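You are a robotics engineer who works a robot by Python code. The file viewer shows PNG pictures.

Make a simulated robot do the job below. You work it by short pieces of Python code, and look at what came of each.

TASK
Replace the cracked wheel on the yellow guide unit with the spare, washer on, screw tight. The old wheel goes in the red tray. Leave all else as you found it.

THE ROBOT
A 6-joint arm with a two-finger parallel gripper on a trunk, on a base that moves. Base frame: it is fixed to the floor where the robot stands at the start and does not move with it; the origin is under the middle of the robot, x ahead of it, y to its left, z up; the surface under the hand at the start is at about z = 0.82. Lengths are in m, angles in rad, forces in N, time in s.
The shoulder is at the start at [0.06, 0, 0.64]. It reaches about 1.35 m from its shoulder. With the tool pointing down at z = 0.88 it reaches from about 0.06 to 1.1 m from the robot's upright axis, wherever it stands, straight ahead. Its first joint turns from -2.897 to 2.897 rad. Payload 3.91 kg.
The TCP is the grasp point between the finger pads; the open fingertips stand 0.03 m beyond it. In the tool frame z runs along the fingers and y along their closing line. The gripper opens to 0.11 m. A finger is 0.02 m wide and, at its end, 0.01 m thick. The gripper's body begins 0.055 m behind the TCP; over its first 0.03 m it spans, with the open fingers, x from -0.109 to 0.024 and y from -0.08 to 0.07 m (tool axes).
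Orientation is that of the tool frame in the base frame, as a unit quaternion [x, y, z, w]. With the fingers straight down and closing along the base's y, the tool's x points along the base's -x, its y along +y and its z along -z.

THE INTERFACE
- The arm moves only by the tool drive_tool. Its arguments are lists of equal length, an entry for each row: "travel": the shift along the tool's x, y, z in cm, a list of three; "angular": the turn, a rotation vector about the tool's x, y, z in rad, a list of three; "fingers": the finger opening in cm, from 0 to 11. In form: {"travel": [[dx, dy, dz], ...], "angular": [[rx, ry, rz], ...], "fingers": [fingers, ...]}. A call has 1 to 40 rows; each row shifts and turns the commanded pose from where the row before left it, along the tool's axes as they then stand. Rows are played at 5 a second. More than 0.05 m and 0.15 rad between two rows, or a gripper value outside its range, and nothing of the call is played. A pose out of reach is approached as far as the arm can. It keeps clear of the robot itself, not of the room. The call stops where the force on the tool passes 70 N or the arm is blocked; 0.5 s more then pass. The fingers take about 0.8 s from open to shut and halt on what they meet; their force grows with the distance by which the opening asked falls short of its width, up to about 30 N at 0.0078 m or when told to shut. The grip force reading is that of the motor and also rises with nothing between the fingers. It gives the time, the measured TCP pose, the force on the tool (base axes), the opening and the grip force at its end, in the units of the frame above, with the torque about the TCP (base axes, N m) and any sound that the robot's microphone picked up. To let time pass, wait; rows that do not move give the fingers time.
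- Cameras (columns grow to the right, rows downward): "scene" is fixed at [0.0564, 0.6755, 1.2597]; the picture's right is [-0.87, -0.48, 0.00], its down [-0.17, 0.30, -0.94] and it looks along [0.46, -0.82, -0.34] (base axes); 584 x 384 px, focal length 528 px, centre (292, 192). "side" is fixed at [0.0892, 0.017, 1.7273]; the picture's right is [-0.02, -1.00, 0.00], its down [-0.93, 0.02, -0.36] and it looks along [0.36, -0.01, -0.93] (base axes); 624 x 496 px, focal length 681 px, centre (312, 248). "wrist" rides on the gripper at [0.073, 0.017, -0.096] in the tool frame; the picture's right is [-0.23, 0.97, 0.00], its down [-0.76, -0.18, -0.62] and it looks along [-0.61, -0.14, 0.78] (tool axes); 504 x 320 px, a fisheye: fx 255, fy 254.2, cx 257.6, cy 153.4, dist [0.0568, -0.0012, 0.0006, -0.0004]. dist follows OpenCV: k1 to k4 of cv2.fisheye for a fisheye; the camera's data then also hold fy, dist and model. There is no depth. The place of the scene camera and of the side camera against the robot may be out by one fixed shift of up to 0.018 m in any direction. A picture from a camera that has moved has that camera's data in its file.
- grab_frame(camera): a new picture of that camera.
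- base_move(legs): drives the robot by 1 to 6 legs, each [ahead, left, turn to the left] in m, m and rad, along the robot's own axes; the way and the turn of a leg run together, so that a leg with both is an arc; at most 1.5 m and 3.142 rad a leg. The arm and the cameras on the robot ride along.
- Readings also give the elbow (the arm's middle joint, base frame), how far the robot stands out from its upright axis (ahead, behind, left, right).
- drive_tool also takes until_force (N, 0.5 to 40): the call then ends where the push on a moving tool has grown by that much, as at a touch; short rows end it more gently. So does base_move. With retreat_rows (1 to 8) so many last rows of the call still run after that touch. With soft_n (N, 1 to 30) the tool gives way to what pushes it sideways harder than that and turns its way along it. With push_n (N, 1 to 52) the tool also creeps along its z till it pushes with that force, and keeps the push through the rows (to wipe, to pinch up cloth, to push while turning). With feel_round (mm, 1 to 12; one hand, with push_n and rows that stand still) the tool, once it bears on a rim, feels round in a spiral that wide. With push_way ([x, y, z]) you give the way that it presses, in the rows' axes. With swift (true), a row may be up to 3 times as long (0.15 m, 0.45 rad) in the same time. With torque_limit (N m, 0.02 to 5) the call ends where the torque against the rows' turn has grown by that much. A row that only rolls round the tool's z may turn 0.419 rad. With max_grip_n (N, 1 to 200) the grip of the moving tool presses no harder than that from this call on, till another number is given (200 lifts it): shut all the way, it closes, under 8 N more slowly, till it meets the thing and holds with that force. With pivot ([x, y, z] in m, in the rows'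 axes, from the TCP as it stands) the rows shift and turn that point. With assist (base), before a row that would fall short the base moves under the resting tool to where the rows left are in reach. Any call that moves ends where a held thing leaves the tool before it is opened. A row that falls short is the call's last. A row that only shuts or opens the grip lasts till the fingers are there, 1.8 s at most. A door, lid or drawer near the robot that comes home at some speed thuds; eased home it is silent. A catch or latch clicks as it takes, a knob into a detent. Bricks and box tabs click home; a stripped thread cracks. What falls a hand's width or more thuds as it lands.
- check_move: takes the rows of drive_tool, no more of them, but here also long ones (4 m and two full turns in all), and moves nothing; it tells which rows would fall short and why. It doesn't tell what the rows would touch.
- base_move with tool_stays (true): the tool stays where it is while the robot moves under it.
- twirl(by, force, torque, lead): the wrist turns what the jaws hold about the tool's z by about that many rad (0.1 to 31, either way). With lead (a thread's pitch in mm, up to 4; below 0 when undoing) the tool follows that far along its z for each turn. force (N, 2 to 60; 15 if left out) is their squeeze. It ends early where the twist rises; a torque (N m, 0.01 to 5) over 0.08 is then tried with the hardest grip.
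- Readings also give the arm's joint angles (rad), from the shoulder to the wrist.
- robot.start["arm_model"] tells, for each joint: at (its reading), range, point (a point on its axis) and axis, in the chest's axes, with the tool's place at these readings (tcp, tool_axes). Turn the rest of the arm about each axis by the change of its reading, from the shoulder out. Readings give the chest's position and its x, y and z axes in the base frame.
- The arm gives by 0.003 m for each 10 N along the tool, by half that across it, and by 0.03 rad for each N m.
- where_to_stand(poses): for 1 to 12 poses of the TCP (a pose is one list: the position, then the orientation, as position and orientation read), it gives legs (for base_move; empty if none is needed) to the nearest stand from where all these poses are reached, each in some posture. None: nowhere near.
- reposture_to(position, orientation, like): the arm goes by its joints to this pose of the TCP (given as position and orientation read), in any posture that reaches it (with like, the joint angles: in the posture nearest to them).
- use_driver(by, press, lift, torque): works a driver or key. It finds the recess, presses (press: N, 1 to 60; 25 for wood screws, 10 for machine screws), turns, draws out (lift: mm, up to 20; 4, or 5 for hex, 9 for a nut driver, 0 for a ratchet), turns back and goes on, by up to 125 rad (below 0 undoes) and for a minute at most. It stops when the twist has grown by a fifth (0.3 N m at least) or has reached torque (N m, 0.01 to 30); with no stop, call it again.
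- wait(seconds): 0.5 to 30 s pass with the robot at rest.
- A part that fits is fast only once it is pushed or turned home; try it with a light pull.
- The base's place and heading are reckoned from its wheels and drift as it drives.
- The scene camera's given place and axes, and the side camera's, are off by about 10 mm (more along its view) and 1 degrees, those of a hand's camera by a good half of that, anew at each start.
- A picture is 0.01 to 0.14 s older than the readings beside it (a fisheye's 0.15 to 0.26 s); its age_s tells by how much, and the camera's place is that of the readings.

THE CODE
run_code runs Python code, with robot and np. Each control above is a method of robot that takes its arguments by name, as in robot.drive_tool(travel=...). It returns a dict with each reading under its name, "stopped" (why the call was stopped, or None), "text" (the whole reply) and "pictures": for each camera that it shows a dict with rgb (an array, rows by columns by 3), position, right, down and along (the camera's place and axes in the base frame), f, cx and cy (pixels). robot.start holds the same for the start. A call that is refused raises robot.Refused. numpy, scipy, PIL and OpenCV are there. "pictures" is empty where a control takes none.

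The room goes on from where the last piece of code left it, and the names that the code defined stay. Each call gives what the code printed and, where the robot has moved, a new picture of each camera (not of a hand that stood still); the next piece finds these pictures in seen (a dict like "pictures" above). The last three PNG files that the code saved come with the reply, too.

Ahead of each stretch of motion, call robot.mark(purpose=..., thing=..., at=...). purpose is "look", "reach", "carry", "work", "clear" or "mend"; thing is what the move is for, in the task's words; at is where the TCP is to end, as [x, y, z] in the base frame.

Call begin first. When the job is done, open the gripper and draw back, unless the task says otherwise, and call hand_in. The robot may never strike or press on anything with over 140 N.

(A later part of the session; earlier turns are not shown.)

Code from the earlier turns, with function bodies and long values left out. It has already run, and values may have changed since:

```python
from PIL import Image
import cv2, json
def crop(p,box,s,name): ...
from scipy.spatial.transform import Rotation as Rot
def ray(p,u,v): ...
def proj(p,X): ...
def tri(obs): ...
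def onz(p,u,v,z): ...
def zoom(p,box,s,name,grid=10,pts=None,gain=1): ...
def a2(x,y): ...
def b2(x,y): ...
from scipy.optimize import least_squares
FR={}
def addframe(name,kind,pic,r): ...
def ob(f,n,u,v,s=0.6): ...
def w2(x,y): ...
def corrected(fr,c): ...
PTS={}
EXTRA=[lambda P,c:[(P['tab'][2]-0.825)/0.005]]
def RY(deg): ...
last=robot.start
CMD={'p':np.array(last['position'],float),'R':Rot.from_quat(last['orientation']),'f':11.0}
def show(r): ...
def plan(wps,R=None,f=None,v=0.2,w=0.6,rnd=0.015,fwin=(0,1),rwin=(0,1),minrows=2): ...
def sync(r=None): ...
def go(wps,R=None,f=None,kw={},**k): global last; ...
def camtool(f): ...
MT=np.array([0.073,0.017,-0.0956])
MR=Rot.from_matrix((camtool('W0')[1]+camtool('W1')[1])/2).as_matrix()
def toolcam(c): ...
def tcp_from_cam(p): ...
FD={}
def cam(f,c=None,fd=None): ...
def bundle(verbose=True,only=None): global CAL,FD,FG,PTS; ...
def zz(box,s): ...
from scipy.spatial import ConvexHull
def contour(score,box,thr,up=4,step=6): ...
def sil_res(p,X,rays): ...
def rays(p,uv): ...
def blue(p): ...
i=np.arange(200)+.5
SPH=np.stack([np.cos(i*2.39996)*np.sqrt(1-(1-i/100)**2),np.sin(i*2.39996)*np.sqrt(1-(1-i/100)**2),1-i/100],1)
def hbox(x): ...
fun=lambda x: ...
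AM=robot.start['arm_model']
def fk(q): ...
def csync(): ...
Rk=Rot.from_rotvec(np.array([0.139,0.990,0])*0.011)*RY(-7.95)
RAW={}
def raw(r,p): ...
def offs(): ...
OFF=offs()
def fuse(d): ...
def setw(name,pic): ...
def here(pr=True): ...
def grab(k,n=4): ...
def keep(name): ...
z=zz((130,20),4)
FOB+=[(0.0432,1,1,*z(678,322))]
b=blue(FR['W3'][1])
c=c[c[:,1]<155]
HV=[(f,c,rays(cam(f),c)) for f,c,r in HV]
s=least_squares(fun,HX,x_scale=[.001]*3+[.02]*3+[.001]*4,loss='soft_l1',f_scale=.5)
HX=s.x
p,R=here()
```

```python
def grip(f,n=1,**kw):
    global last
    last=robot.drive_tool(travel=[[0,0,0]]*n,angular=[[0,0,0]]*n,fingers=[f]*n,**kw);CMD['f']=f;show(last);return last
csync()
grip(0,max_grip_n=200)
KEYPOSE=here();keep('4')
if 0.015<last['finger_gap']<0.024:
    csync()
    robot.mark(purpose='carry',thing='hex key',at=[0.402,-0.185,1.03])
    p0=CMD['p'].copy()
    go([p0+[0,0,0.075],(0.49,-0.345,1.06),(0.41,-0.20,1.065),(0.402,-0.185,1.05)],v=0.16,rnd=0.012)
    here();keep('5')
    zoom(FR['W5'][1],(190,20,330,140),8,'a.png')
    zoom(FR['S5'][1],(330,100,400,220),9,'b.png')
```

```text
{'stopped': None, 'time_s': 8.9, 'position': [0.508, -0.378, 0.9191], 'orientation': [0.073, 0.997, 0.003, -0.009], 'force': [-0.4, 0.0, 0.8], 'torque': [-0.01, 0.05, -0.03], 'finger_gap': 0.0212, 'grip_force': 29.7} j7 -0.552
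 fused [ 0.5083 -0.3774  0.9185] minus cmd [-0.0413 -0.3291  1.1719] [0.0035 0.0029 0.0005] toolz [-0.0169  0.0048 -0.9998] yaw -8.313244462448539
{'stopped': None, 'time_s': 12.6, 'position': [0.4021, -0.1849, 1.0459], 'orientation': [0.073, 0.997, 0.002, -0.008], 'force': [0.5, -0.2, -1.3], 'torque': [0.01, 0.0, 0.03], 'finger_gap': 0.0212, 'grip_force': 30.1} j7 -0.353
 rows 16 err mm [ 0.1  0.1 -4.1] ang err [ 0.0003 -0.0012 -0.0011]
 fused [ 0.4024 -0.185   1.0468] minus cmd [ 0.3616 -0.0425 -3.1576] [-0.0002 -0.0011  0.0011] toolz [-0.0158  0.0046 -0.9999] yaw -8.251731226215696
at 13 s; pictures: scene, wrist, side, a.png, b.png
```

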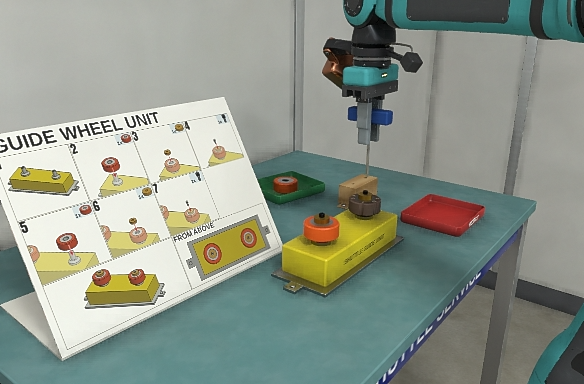

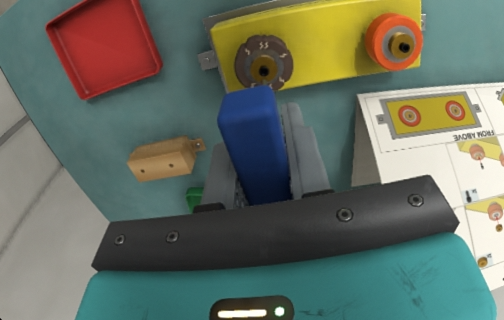

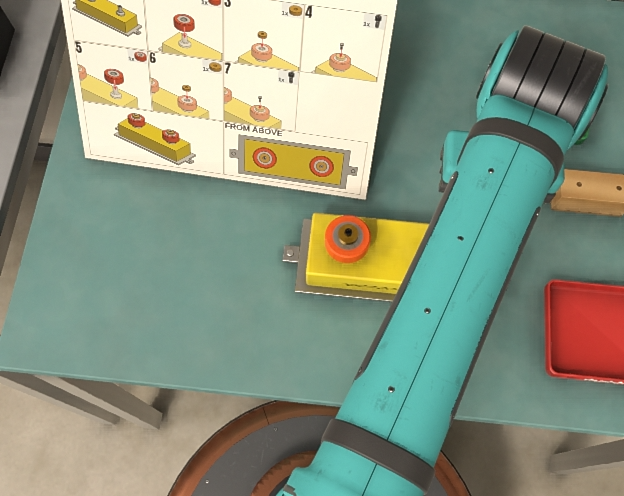

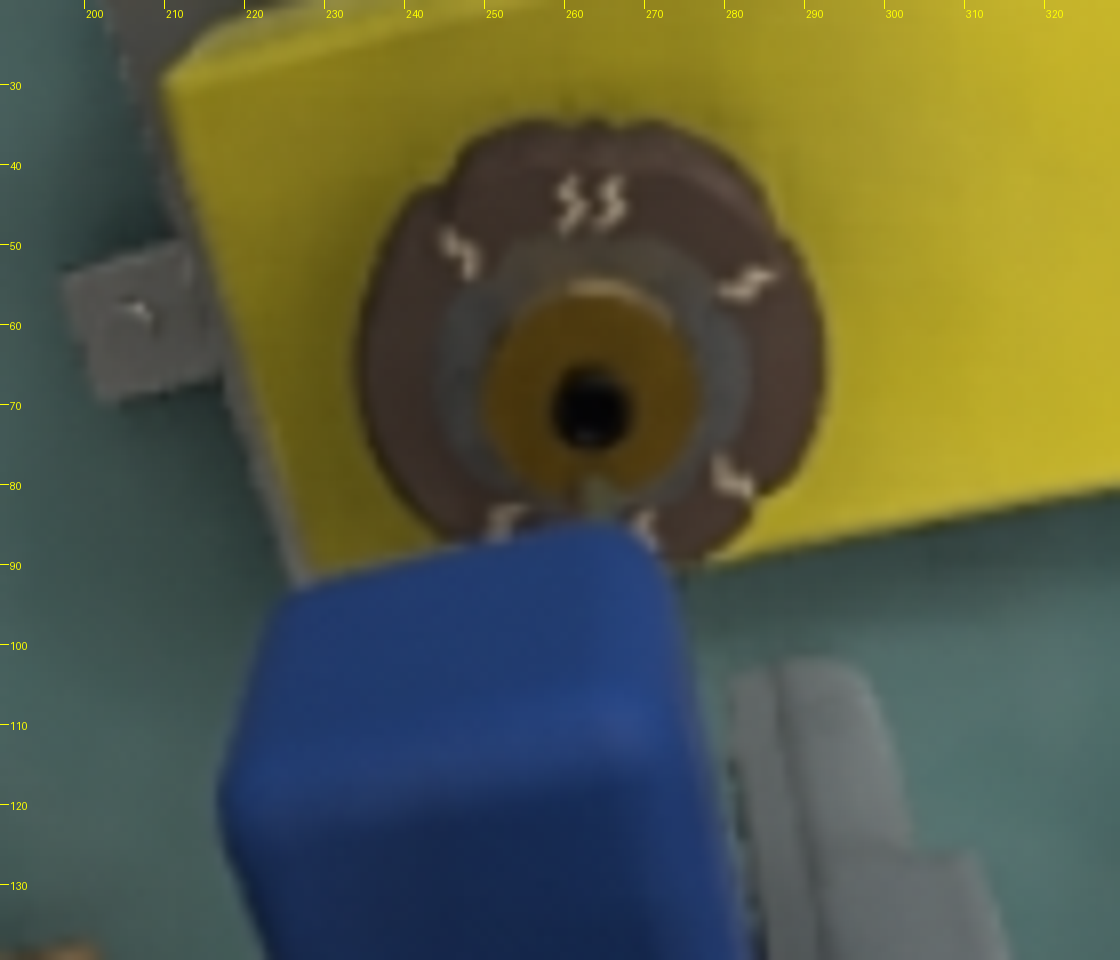

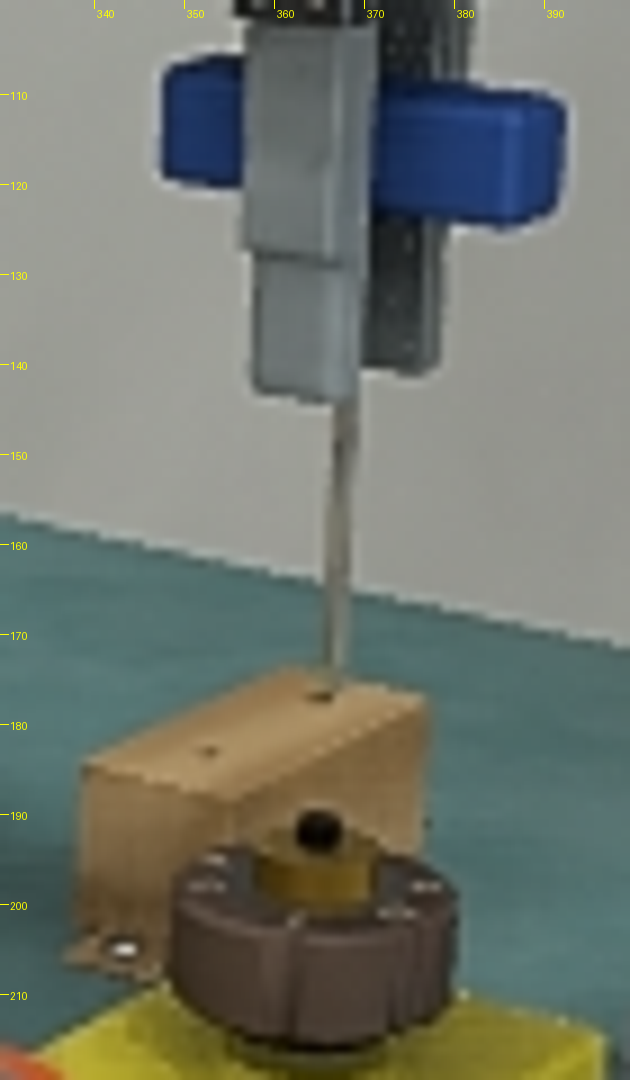

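```python
def multi(items,name,s=12):
    ims=[]
    for it in items:
        f,box=it[:2];g=it[2] if len(it)>2 else 1
        zoom(FR[f][1] if isinstance(f,str) else f,box,s,'/tmp/t.bmp',grid=5,gain=g,pts=it[3] if len(it)>3 else None);ims.append(np.array(Image.open('/tmp/t.bmp')))
    h=max(i.shape[0] for i in ims)
    Image.fromarray(np.hstack([np.pad(i,((0,h-i.shape[0]),(0,0),(0,0))) for i in ims])).save(name)
df=np.clip(128+3*(FR['S5'][1]['rgb'].astype(int)-FR['S4'][1]['rgb']),0,255).astype(np.uint8)
multi([('W5',(243,48,283,93),1.6),('W5',(384,25,424,70),1.6)],'a.png',16)
multi([('S5',(345,160,385,205),1.2),(df,(345,160,385,205))],'b.png',16)
multi([('W5',(122,130,212,190)),('W5',(395,90,475,135))],'c.png',9)
```

```text
at 13 s; pictures: a.png, b.png, c.png
```

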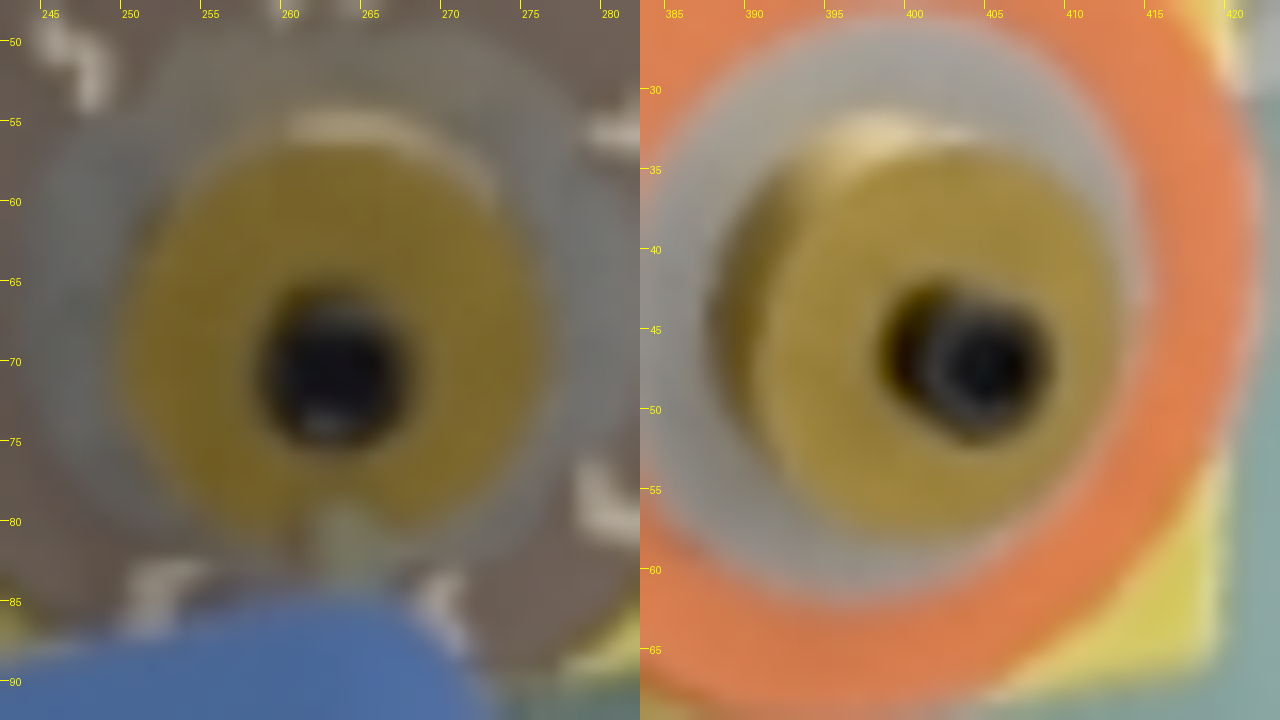

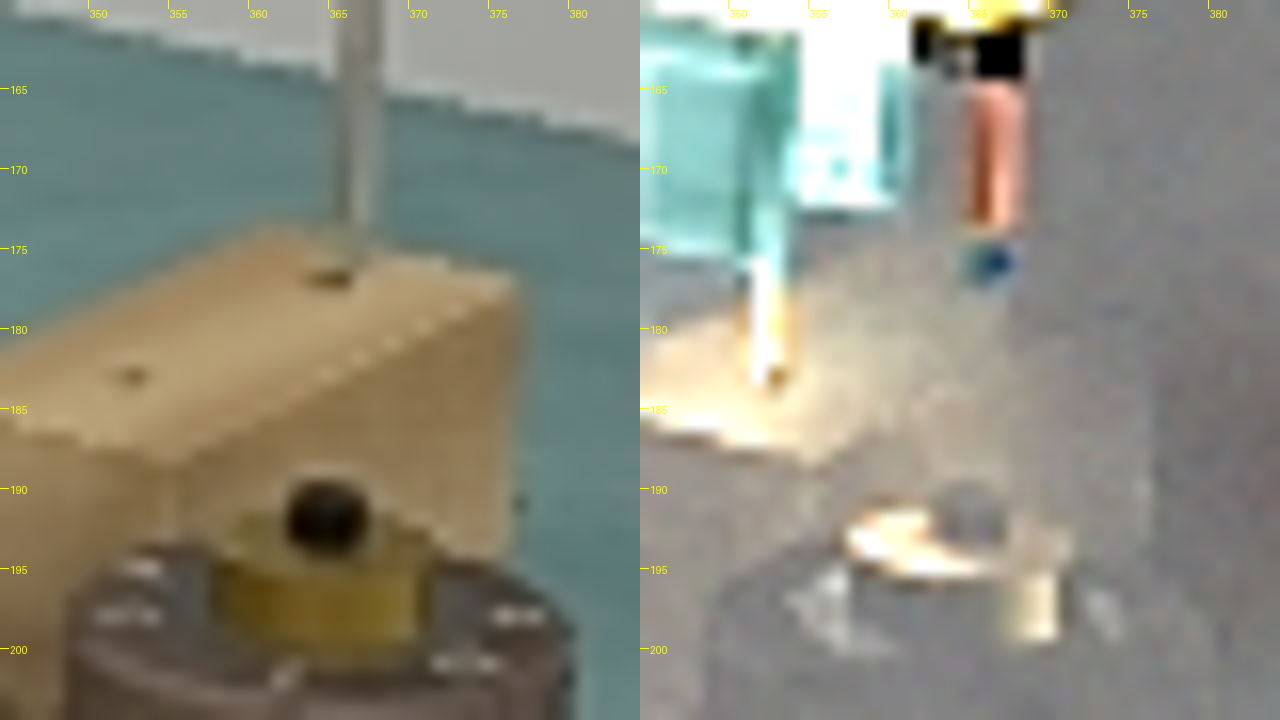

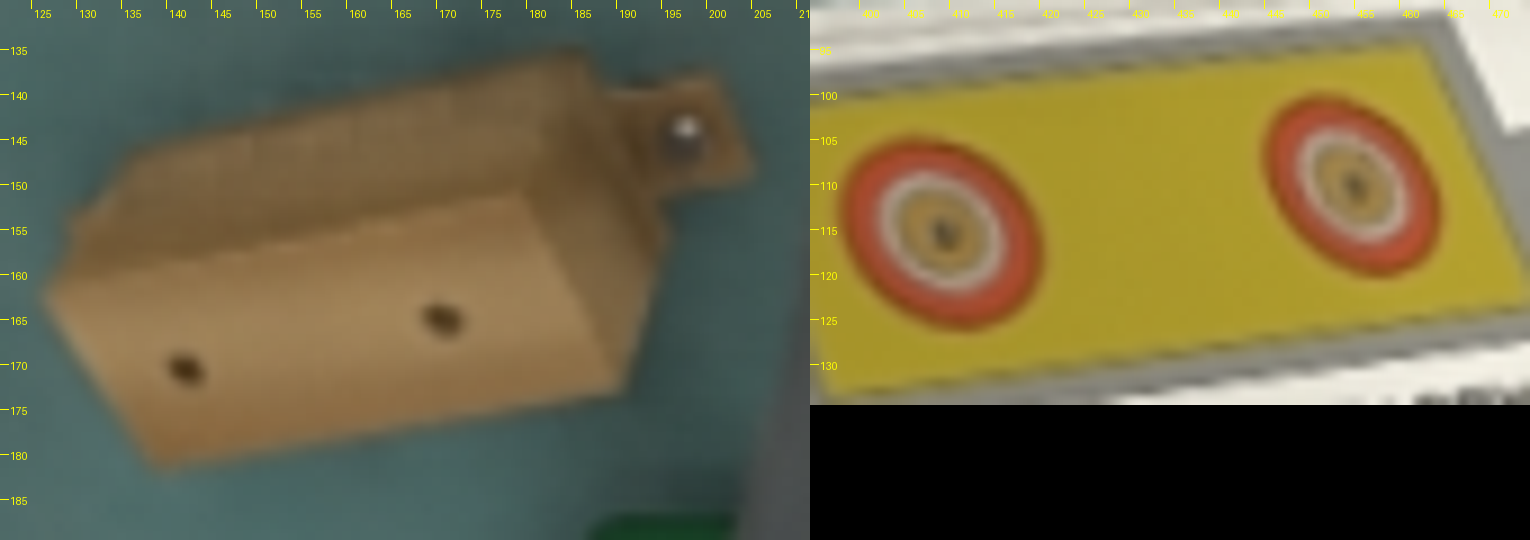

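```python
ob('W5','screw',263.4,70.9,.35);ob('W5','screwg',405.1,47.5,.4)
z=zz((122,130),9)
ob('W5','hole1',*z(443,320),.3);ob('W5','hole2',*z(186,370),.3);ob('W5','bk_fl',*z(625,391));ob('W5','bk_fr',*z(156,475));ob('W5','bk_nl',*z(521,190));ob('W5','tabc1',*z(717,70));ob('W5','tabc2',*z(757,178))
z=zz((395,90),9);ob('W5','pr',*z(945-810,233),.3);ob('W5','pl',*z(1355-810,187),.3)
ob('W5','tip5',263.4,80.3);ob('S5','tip5',366.3,176.8)
z=zz((190,20),8);z2=zz((420,215),14)
for n,a,b in[('cr1',(461,253),(645,648)),('cr2',(570,203),(487,662)),('cr3',(612,201),(435,652)),('cr4',(748,285),(291,496)),('cr5',(733,477),(372,252))]:
    ob('W5',n,*z(*a),.4);ob('D0',n,*z2(*b),.4)
EXTRA.append(lambda P,c:[(P['cr%d'%i][2]-P['cr1'][2])/0.0005 for i in(2,3,4,5)])
bundle(only=['hole1','hole2','screw','screwg','spare','tip5','cr1','tabc1','yc1','yc2']);print(FD['W5'])
p,R=here();print('tip in tool',R.inv().apply(PTS['tip5']-p),'screw-tip',PTS['screw']-PTS['tip5'])
b=blue(FR['W5'][1]);c=contour(b,(205,70,300,160),22,step=10);c=c[c[:,1]<155]
b=blue(FR['S5'][1]);c2=contour(b,(342,100,360,128),25);c2=c2[c2[:,0]<355];c3=contour(b,(368,100,398,130),25);c3=c3[c3[:,0]>373]
HV5=[('W5',c,rays(cam('W5'),c)),('S5',c2,rays(cam('S5'),np.vstack([c2,c3])))]
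s=least_squares(lambda x:np.concatenate([sil_res(cam(f),hbox(np.r_[x,HX[6:]]),r) for f,c,r in HV5]),np.r_[p+[0,0,.015],0,0,-.14],x_scale=[.001]*3+[.02]*3,loss='soft_l1',f_scale=.5)
print(s.x,np.std(s.fun),'handle in tool',R.inv().apply(s.x[:3]-p),R.inv().apply(Rot.from_rotvec(s.x[3:6]).apply([0,0,-1])))
C=cam('W5');zs=PTS['screw'][2]
print('head dia',np.linalg.norm(onz(C,258.5,70.9,zs)-onz(C,268.3,70.9,zs)),'washer',np.linalg.norm(onz(C,249.7,69.5,zs-.005)-onz(C,277,68.8,zs-.005)))
Sx=cam('S5')
for dz in(0,-.005,-.015,-.04,-.05,-.055): print(dz,proj(Sx,PTS['screw']+[0,0,dz]),proj(Sx,PTS['screwg']+[0,0,dz]))
print(proj(Sx,[p+R.apply([0,0,t]) for t in(0.035,0.06,0.09)]))
multi([('S5',(298,205,345,252),1.2),('S5',(342,180,389,227),1.2)],'a.png',15)
multi([('S5',(355,138,380,180),1.)],'b.png',15)
```

```text
scene [ 0.0123 -0.0066 -0.0068  0.0017  0.0025  0.0127] [0.0037 0.0024 0.0051 0.0033 0.0054 0.0031]
side [ 0.0046 -0.0097 -0.0077  0.0037 -0.0028 -0.0113] [0.0035 0.0031 0.003  0.0031 0.0045 0.0022]
wrist [ 0.0067 -0.0025 -0.0073  0.0024 -0.0004 -0.0009] [0.0007 0.0004 0.0013 0.002  0.0031 0.0017]
fg [0.0096 0.0302 0.0007]
cr1 [ 0.3823 -0.1938  0.9092] [0.001  0.0007 0.0033]
hole1 [ 0.508  -0.3779  0.8598] [0.001  0.0008 0.0019]
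hole2 [ 0.5005 -0.4323  0.8597] [0.0009 0.0007 0.0019]
screw [ 0.4024 -0.185   0.9228] [0.0008 0.0006 0.0018]
screwg [ 0.4222 -0.0466  0.9228] [0.0009 0.0007 0.0017]
spare [ 0.6763 -0.3632  0.8449] [0.0015 0.0011 0.0023]
tabc1 [ 0.503  -0.329   0.8163] [0.0009 0.0006 0.0019]
tip5 [ 0.4014 -0.1851  0.9493] [0.001  0.0007 0.0022]
yc1 [ 0.3541 -0.2285  0.8697] [0.0018 0.0021 0.0035]
yc2 [ 0.471  -0.004   0.8716] [0.002  0.0017 0.003 ]
cost 30.973552005939823 []
finger res [-0.3  0.   0.3  0.7  0.5 -0.2  0.3 -1.2 -0.2 -0.1  0.4  0.3 -0.2 -0.1
 -0.1 -1.3 -0.2  0.2  0.9  0.5 -0.3  0.  -0.9  0.6]
[-0.0002 -0.0003  0.0005 -0.0006 -0.0001 -0.0009]
 fused [ 0.4024 -0.185   1.0468] minus cmd [ 0.3616 -0.0425 -3.1576] [-0.0002 -0.0011  0.0011] toolz [-0.0158  0.0046 -0.9999] yaw -8.251731226215696
tip in tool [-0.0006 -0.0005  0.0976] screw-tip [ 0.0011  0.0001 -0.0265]
[ 0.4024 -0.186   1.062   0.0497  0.0191 -0.1445] 0.46943849328615483 handle in tool [ 0.0001 -0.0009 -0.0152] [0.0064 0.0458 0.9989]
head dia 0.009094464214550147 washer 0.02582400007795635
0 [[364.8558 190.4159]] [[321.0487 213.439 ]]
-0.005 [[364.7223 192.979 ]] [[320.9867 216.2638]]
-0.015 [[364.4568 198.0779]] [[320.8635 221.8798]]
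-0.04 [[363.801  210.6681]] [[320.5596 235.7262]]
-0.05 [[363.542  215.6423]] [[320.4397 241.1886]]
-0.055 [[363.4131 218.1163]] [[320.3801 243.9038]]
[[367.6123 143.2259]
 [367.0841 156.8475]
 [366.4625 172.8783]]
at 13 s; pictures: a.png, b.png
```

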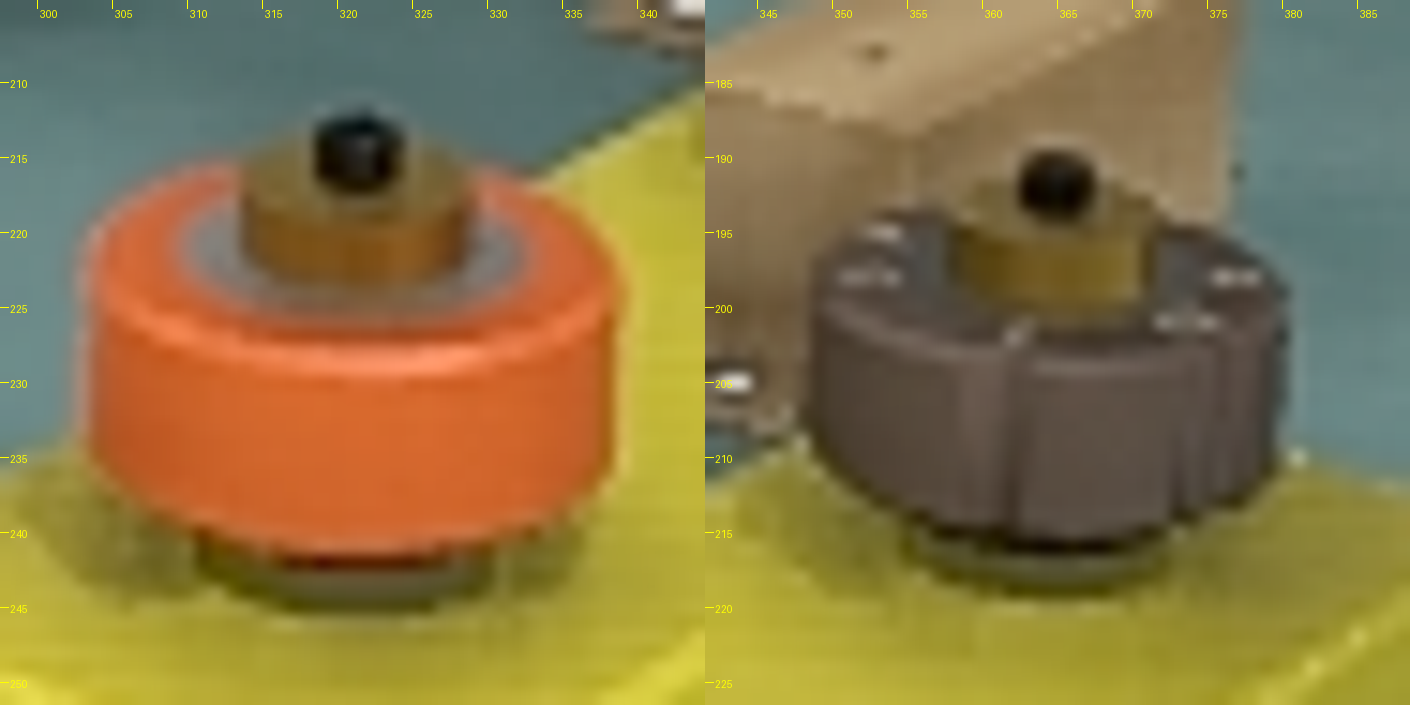

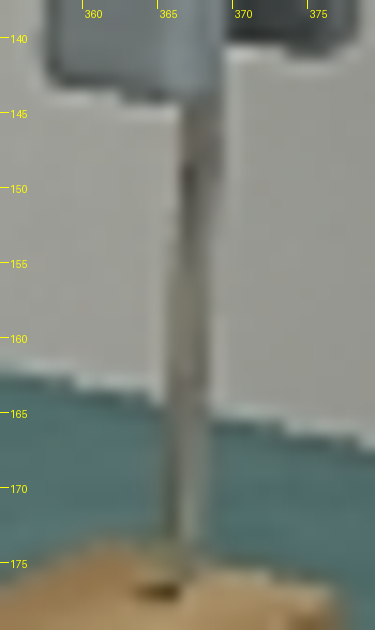

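```python
TIP=np.array([-0.0005,-0.0004,0.0976]);SCREW=PTS['screw'].copy()
csync()
Rv=RY(-8.2)
tgt=SCREW+[0,0,0.006]-Rv.apply(TIP)
robot.mark(purpose='work',thing='screw of the cracked wheel',at=tgt.tolist())
go([tgt],R=Rv,v=0.05)
p,R=here();keep('6')
e=p+R.apply(TIP)-SCREW;print('tip-screw',e)
multi([('W6',(243,52,283,97),1.6),('S6',(345,165,385,210),1.2)],'a.png',16)
```

```text
{'stopped': None, 'time_s': 13.8, 'position': [0.4012, -0.1849, 1.0287], 'orientation': [0.072, 0.997, 0.0, 0.002], 'force': [-0.5, 0.9, -0.2], 'torque': [0.03, 0.01, 0.02], 'finger_gap': 0.0212, 'grip_force': 29.9} j7 -0.353
 rows 4 err mm [-0.7811 -0.3657  2.3308] ang err [-0.0003 -0.004  -0.0011]
 fused [ 0.4025 -0.1848  1.0273] minus cmd [ 0.502  -0.2853  0.903 ] [-0.0006 -0.0012 -0.0006] toolz [ 0.0012 -0.0006 -1.    ] yaw -8.23345219156541
tip-screw [ 0.0006 -0.0003  0.0069]
at 14 s; pictures: scene, wrist, side, a.png
```

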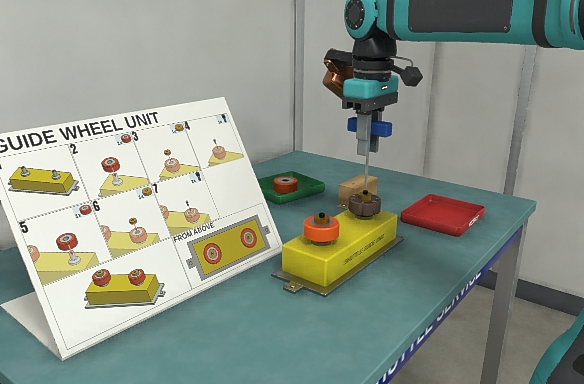

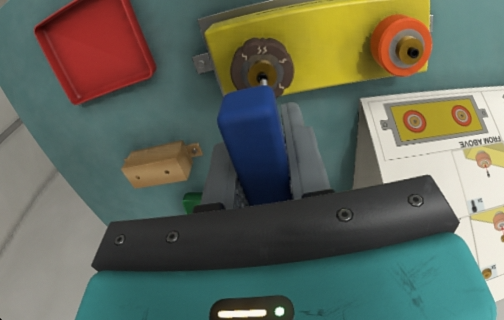

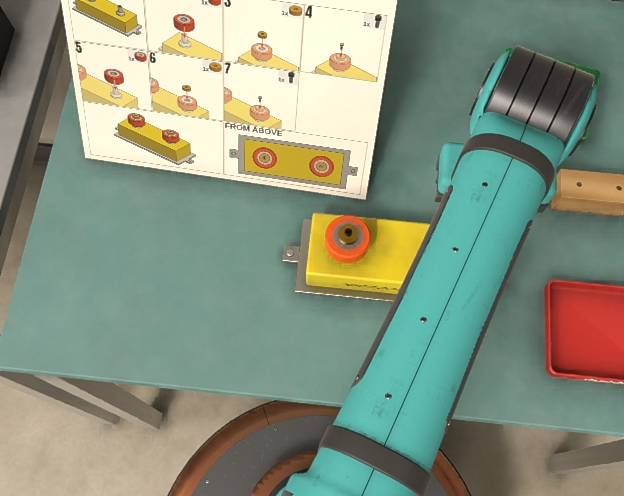

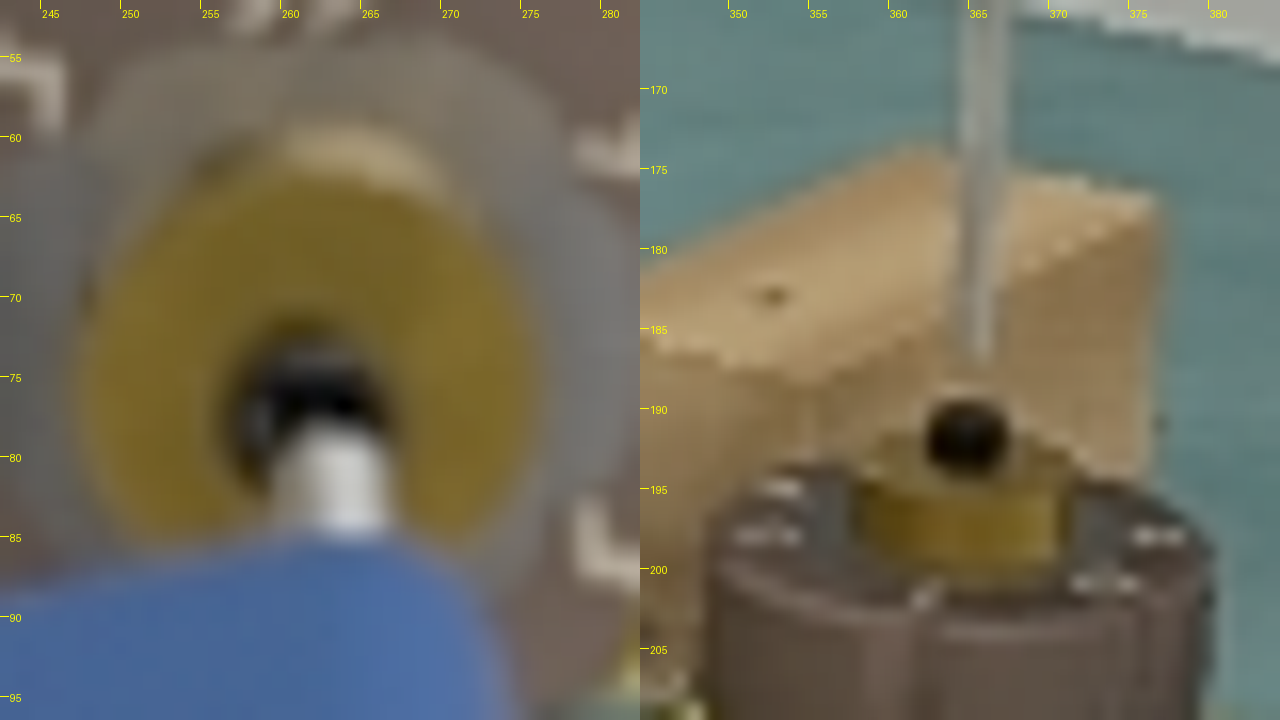

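```python
last=robot.use_driver(by=-12.5,press=10,lift=5)
print(last['text'])
p,R=here();keep('7');print('tip-screw',p+R.apply(TIP)-SCREW)
multi([('W7',(243,52,283,97),1.6),('S7',(345,165,385,210),1.2)],'a.png',16)
```

```text
time_s: 75.6
position: [0.402, -0.1863, 1.0237]
orientation: [0.807, -0.59, -0.004, 0.001]
force: [-0.8, -0.8, -0.3]
torque: [0.01, 0.03, -0.02]
finger_gap: 0.0212
grip_force: 29.5
joint angles: [0.497, -0.351, 0.0, 1.974, -0.002, 1.524, -2.377]
elbow: [-0.0797, 0.0762, 1.2134]
robot x, y, heading: [0.0026, -0.0005, -0.002]
stands out: [0.466, 0.305, 0.305, 0.305]
chest position: [0.061, 0.0002, 0.6382]
chest axes: [[1.0, 0.0, -0.0013], [0.0, 1.0, 0.0002], [0.0013, -0.0002, 1.0]]
turned: -11.938
 fused [ 0.4026 -0.1856  1.0231] minus cmd [ 0.5866 -1.0462 -3.268 ] [0.0087 0.0034 2.023 ] toolz [-0.0077  0.0014 -1.    ] yaw 107.70724685565185
tip-screw [-0.0004  0.0002  0.0027]
at 76 s; pictures: scene, wrist, side, a.png
```

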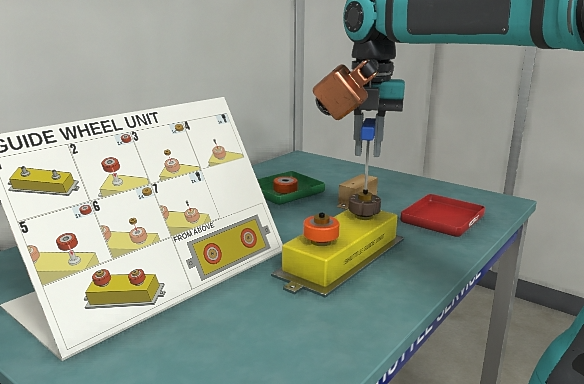

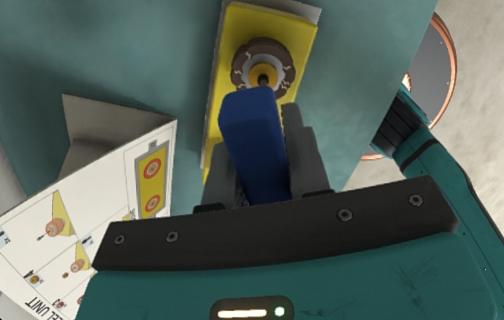

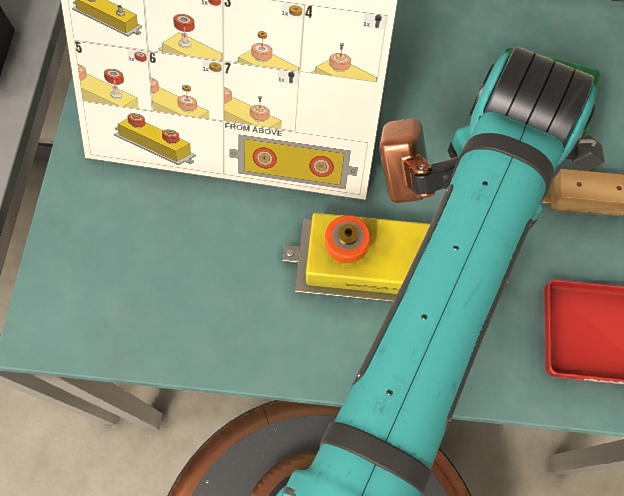

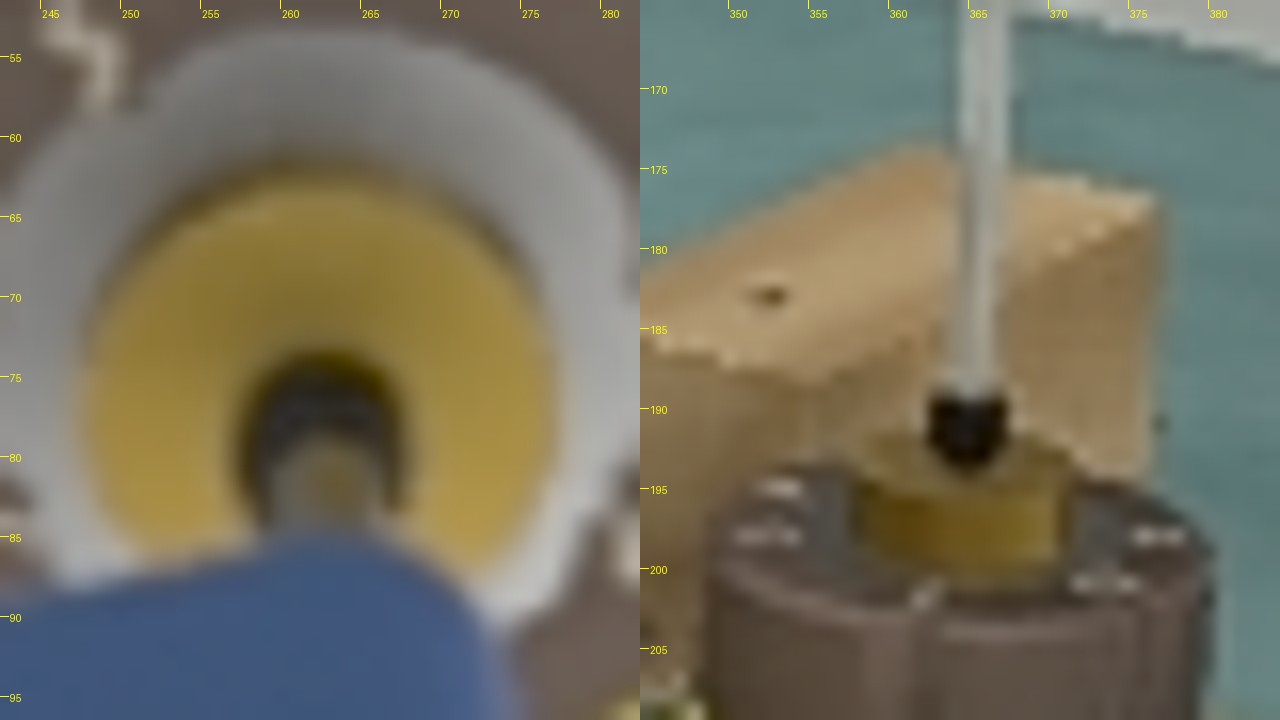

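```python
csync()
H1=PTS['hole1'].copy()
tgt=H1+[0,0,0.006]-Rv.apply(TIP)
robot.mark(purpose='carry',thing='hex key',at=[float(tgt[0]),float(tgt[1]),0.919])
p0=CMD['p'].copy()
go([p0+[0,0,0.035],tgt+[0,0,0.06],tgt],R=Rv,v=0.16,w=1.0*0.72,rwin=(0.12,0.92),rnd=0.012)
p,R=here();keep('8');print('tip-hole',p+R.apply(TIP)-H1)
multi([('W8',(243,52,283,97),1.6),('S8',(332,160,372,205),1.2)],'a.png',16)
print(proj(cam('W8'),[H1,p+R.apply(TIP)]),proj(cam('S8'),[H1,p+R.apply(TIP)]))
```

```text
{'stopped': None, 'time_s': 81.2, 'position': [0.5065, -0.3782, 0.9647], 'orientation': [0.071, 0.997, -0.001, 0.001], 'force': [0.3, 0.2, 0.1], 'torque': [-0.04, 0.0, 0.04], 'finger_gap': 0.0212, 'grip_force': 29.9} j7 -0.56
 rows 27 err mm [-1.0473 -0.737   1.3397] ang err [-0.0021 -0.0019  0.0009]
 fused [ 0.5074 -0.3775  0.9654] minus cmd [-0.1762  0.0017  2.0074] [-0.0011  0.0002  0.0007] toolz [-0.0002 -0.0011 -1.    ] yaw -8.160898095381562
tip-hole [-0.0002 -0.0001  0.008 ]
[[262.834   76.9768]
 [262.7697  80.3005]] [[352.6704 183.3338]
 [352.9121 179.9842]]
at 81 s; pictures: scene, wrist, side, a.png
```

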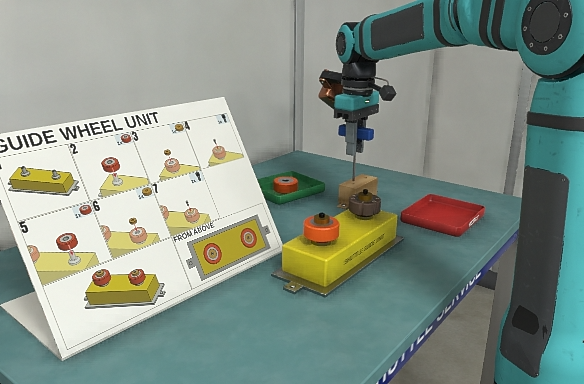

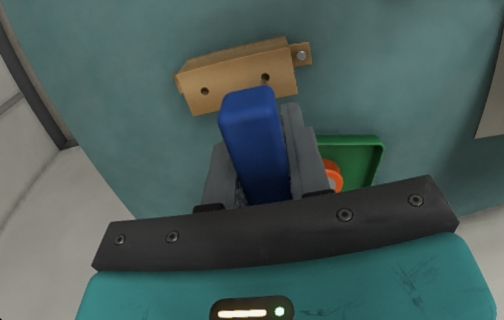

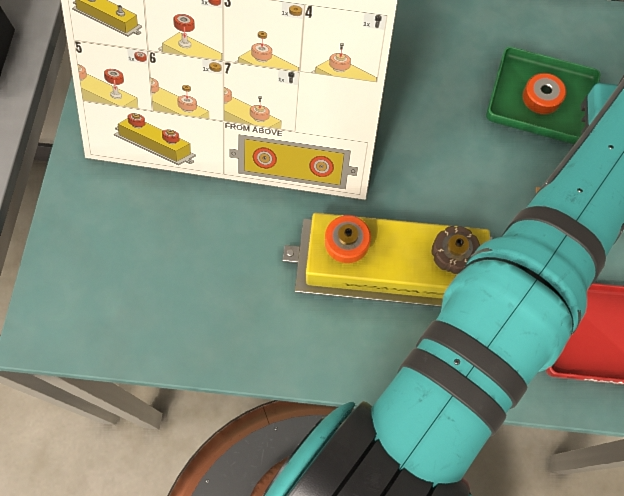

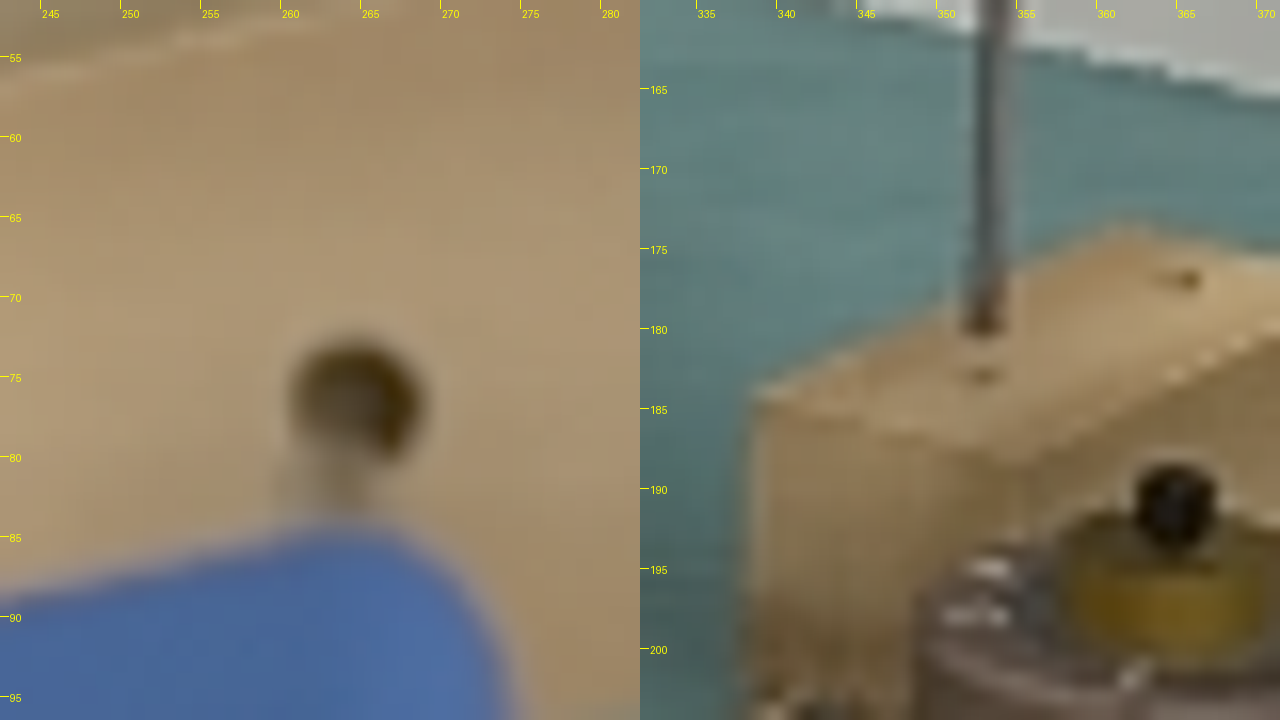

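```python
C=cam('W8');d=onz(C,264.7,76.8,H1[2])-onz(C,263.0,80.3,H1[2]+0.008);print(d)
csync();p0=CMD['p'].copy();d[2]=0
go([p0+d+[0,0,-0.002],(p0[0]+d[0],p0[1]+d[1],0.9185)],v=0.04,rnd=0,kw=dict(until_force=5))
p,R=here()
```

```text
[ 0.0005  0.0015 -0.008 ]
{'stopped': "stopped in row 4: the force on the tool changed by as much as was asked; the commanded pose now lies on the row's line, as far along as the tool got", 'time_s': 82.6, 'position': [0.5076, -0.3777, 0.9593], 'orientation': [0.071, 0.997, 0.0, 0.0], 'force': [0.1, -0.5, -2.2], 'torque': [0.01, 0.02, -0.03], 'finger_gap': 0.0212, 'grip_force': 30.3} j7 -0.559
 rows 9 err mm [-0.3114 -1.7216 40.8   ] ang err [ 0.0011 -0.0002  0.0002]
 fused [ 0.5085 -0.3776  0.9588] minus cmd [ 0.949   0.0968 -0.5421] [ 0.0002  0.0015 -0.0005] toolz [-0.0015  0.0002 -1.    ] yaw -8.177122981567887
at 83 s; pictures: scene, wrist, side
```

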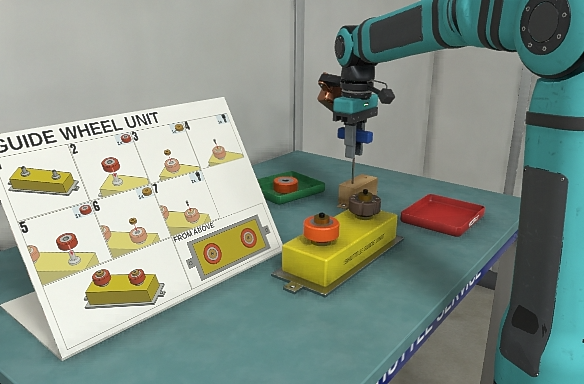

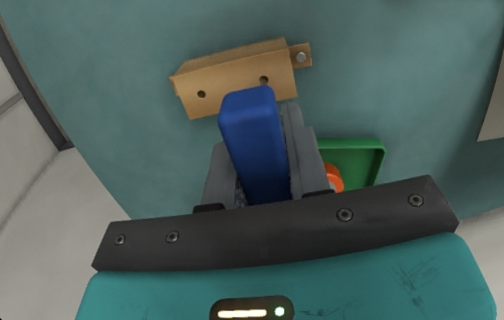

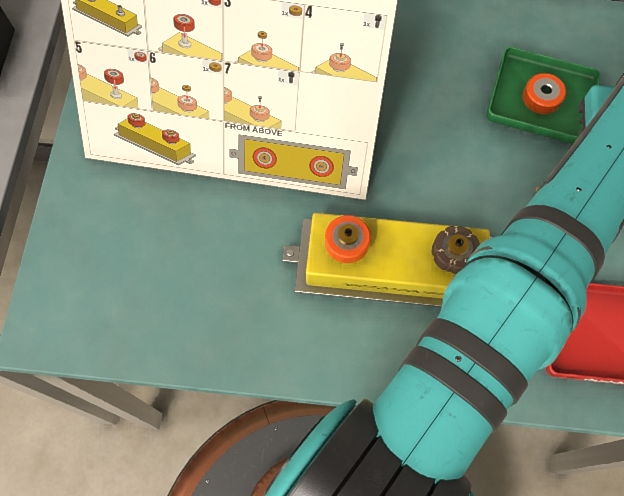

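```python
keep('9');print(last['text'])
multi([('W9',(248,64,278,94),1.3),('W8',(248,64,278,94),1.3)],'a.png',22)
multi([('S9',(338,168,368,198),1.),('S5',(338,168,368,198),1.)],'b.png',22)
print(proj(cam('W9'),[H1,p+R.apply(TIP)]),proj(cam('S9'),[H1,p+R.apply(TIP)]))
```

```text
time_s: 82.6
position: [0.5076, -0.3777, 0.9593]
orientation: [0.071, 0.997, 0.0, 0.0]
force: [0.1, -0.5, -2.2]
torque: [0.01, 0.02, -0.03]
finger_gap: 0.0212
grip_force: 30.3
joint angles: [0.702, -0.012, 0.0, 1.791, 0.0, 1.363, -0.559]
elbow: [0.0905, -0.0251, 1.2323]
joints allow a turn about the tool's z of: [3.491, -2.443]
robot x, y, heading: [0.0026, -0.0005, -0.002]
stands out: [0.62, 0.305, 0.305, 0.484]
chest position: [0.0616, -0.0017, 0.6389]
chest axes: [[1.0, 0.0, -0.0025], [0.0, 1.0, 0.0013], [0.0025, -0.0013, 1.0]]
stopped in row 4: the force on the tool changed by as much as was asked; the commanded pose now lies on the row's line, as far along as the tool got
[[262.5202  78.7552]
 [262.7697  80.3005]] [[352.6704 183.3338]
 [352.3694 182.6733]]
at 83 s; pictures: a.png, b.png
```

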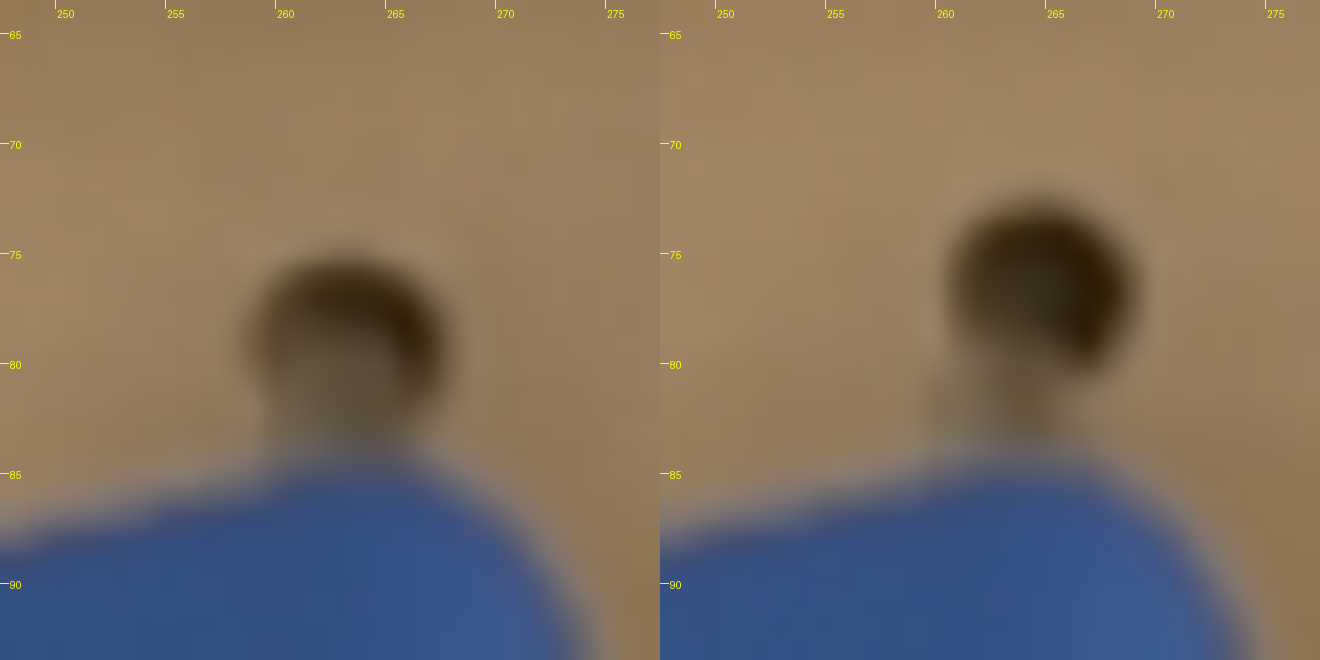

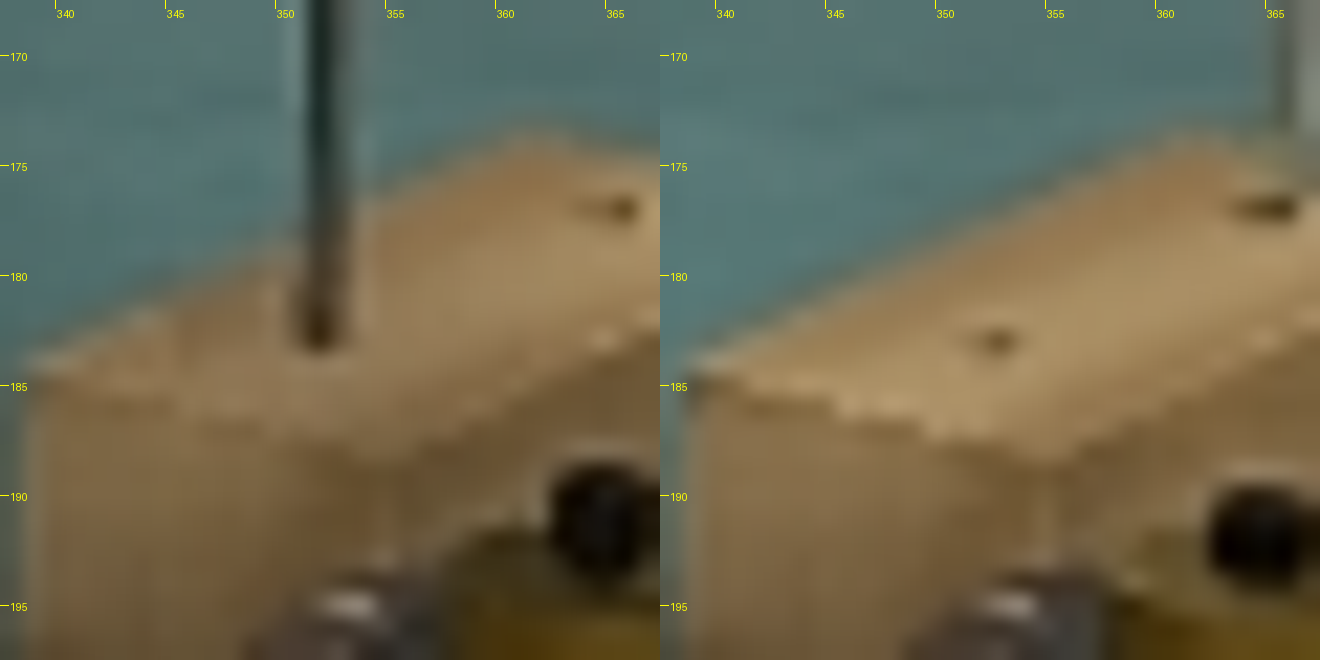

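```python
csync();p0=CMD['p'].copy();d=np.array([-0.0012,0.0003,0])
go([p0+d,(p0[0]+d[0],p0[1]+d[1],0.9185)],v=0.03,rnd=0,kw=dict(until_force=6))
p,R=here()
```

```text
{'stopped': None, 'time_s': 85.3, 'position': [0.5071, -0.3762, 0.9183], 'orientation': [0.071, 0.997, -0.001, 0.001], 'force': [-0.8, -0.2, -0.5], 'torque': [-0.01, 0.03, -0.01], 'finger_gap': 0.0212, 'grip_force': 30.1} j7 -0.557
 rows 11 err mm [-0.249   1.1032 -0.2   ] ang err [-0.0023 -0.0034  0.0005]
 fused [ 0.508  -0.3756  0.9182] minus cmd [ 0.6368  1.7004 -0.2723] [-0.0018 -0.0025  0.0004] toolz [ 0.001  -0.0016 -1.    ] yaw -8.155847101314441
at 85 s; pictures: scene, wrist, side
```

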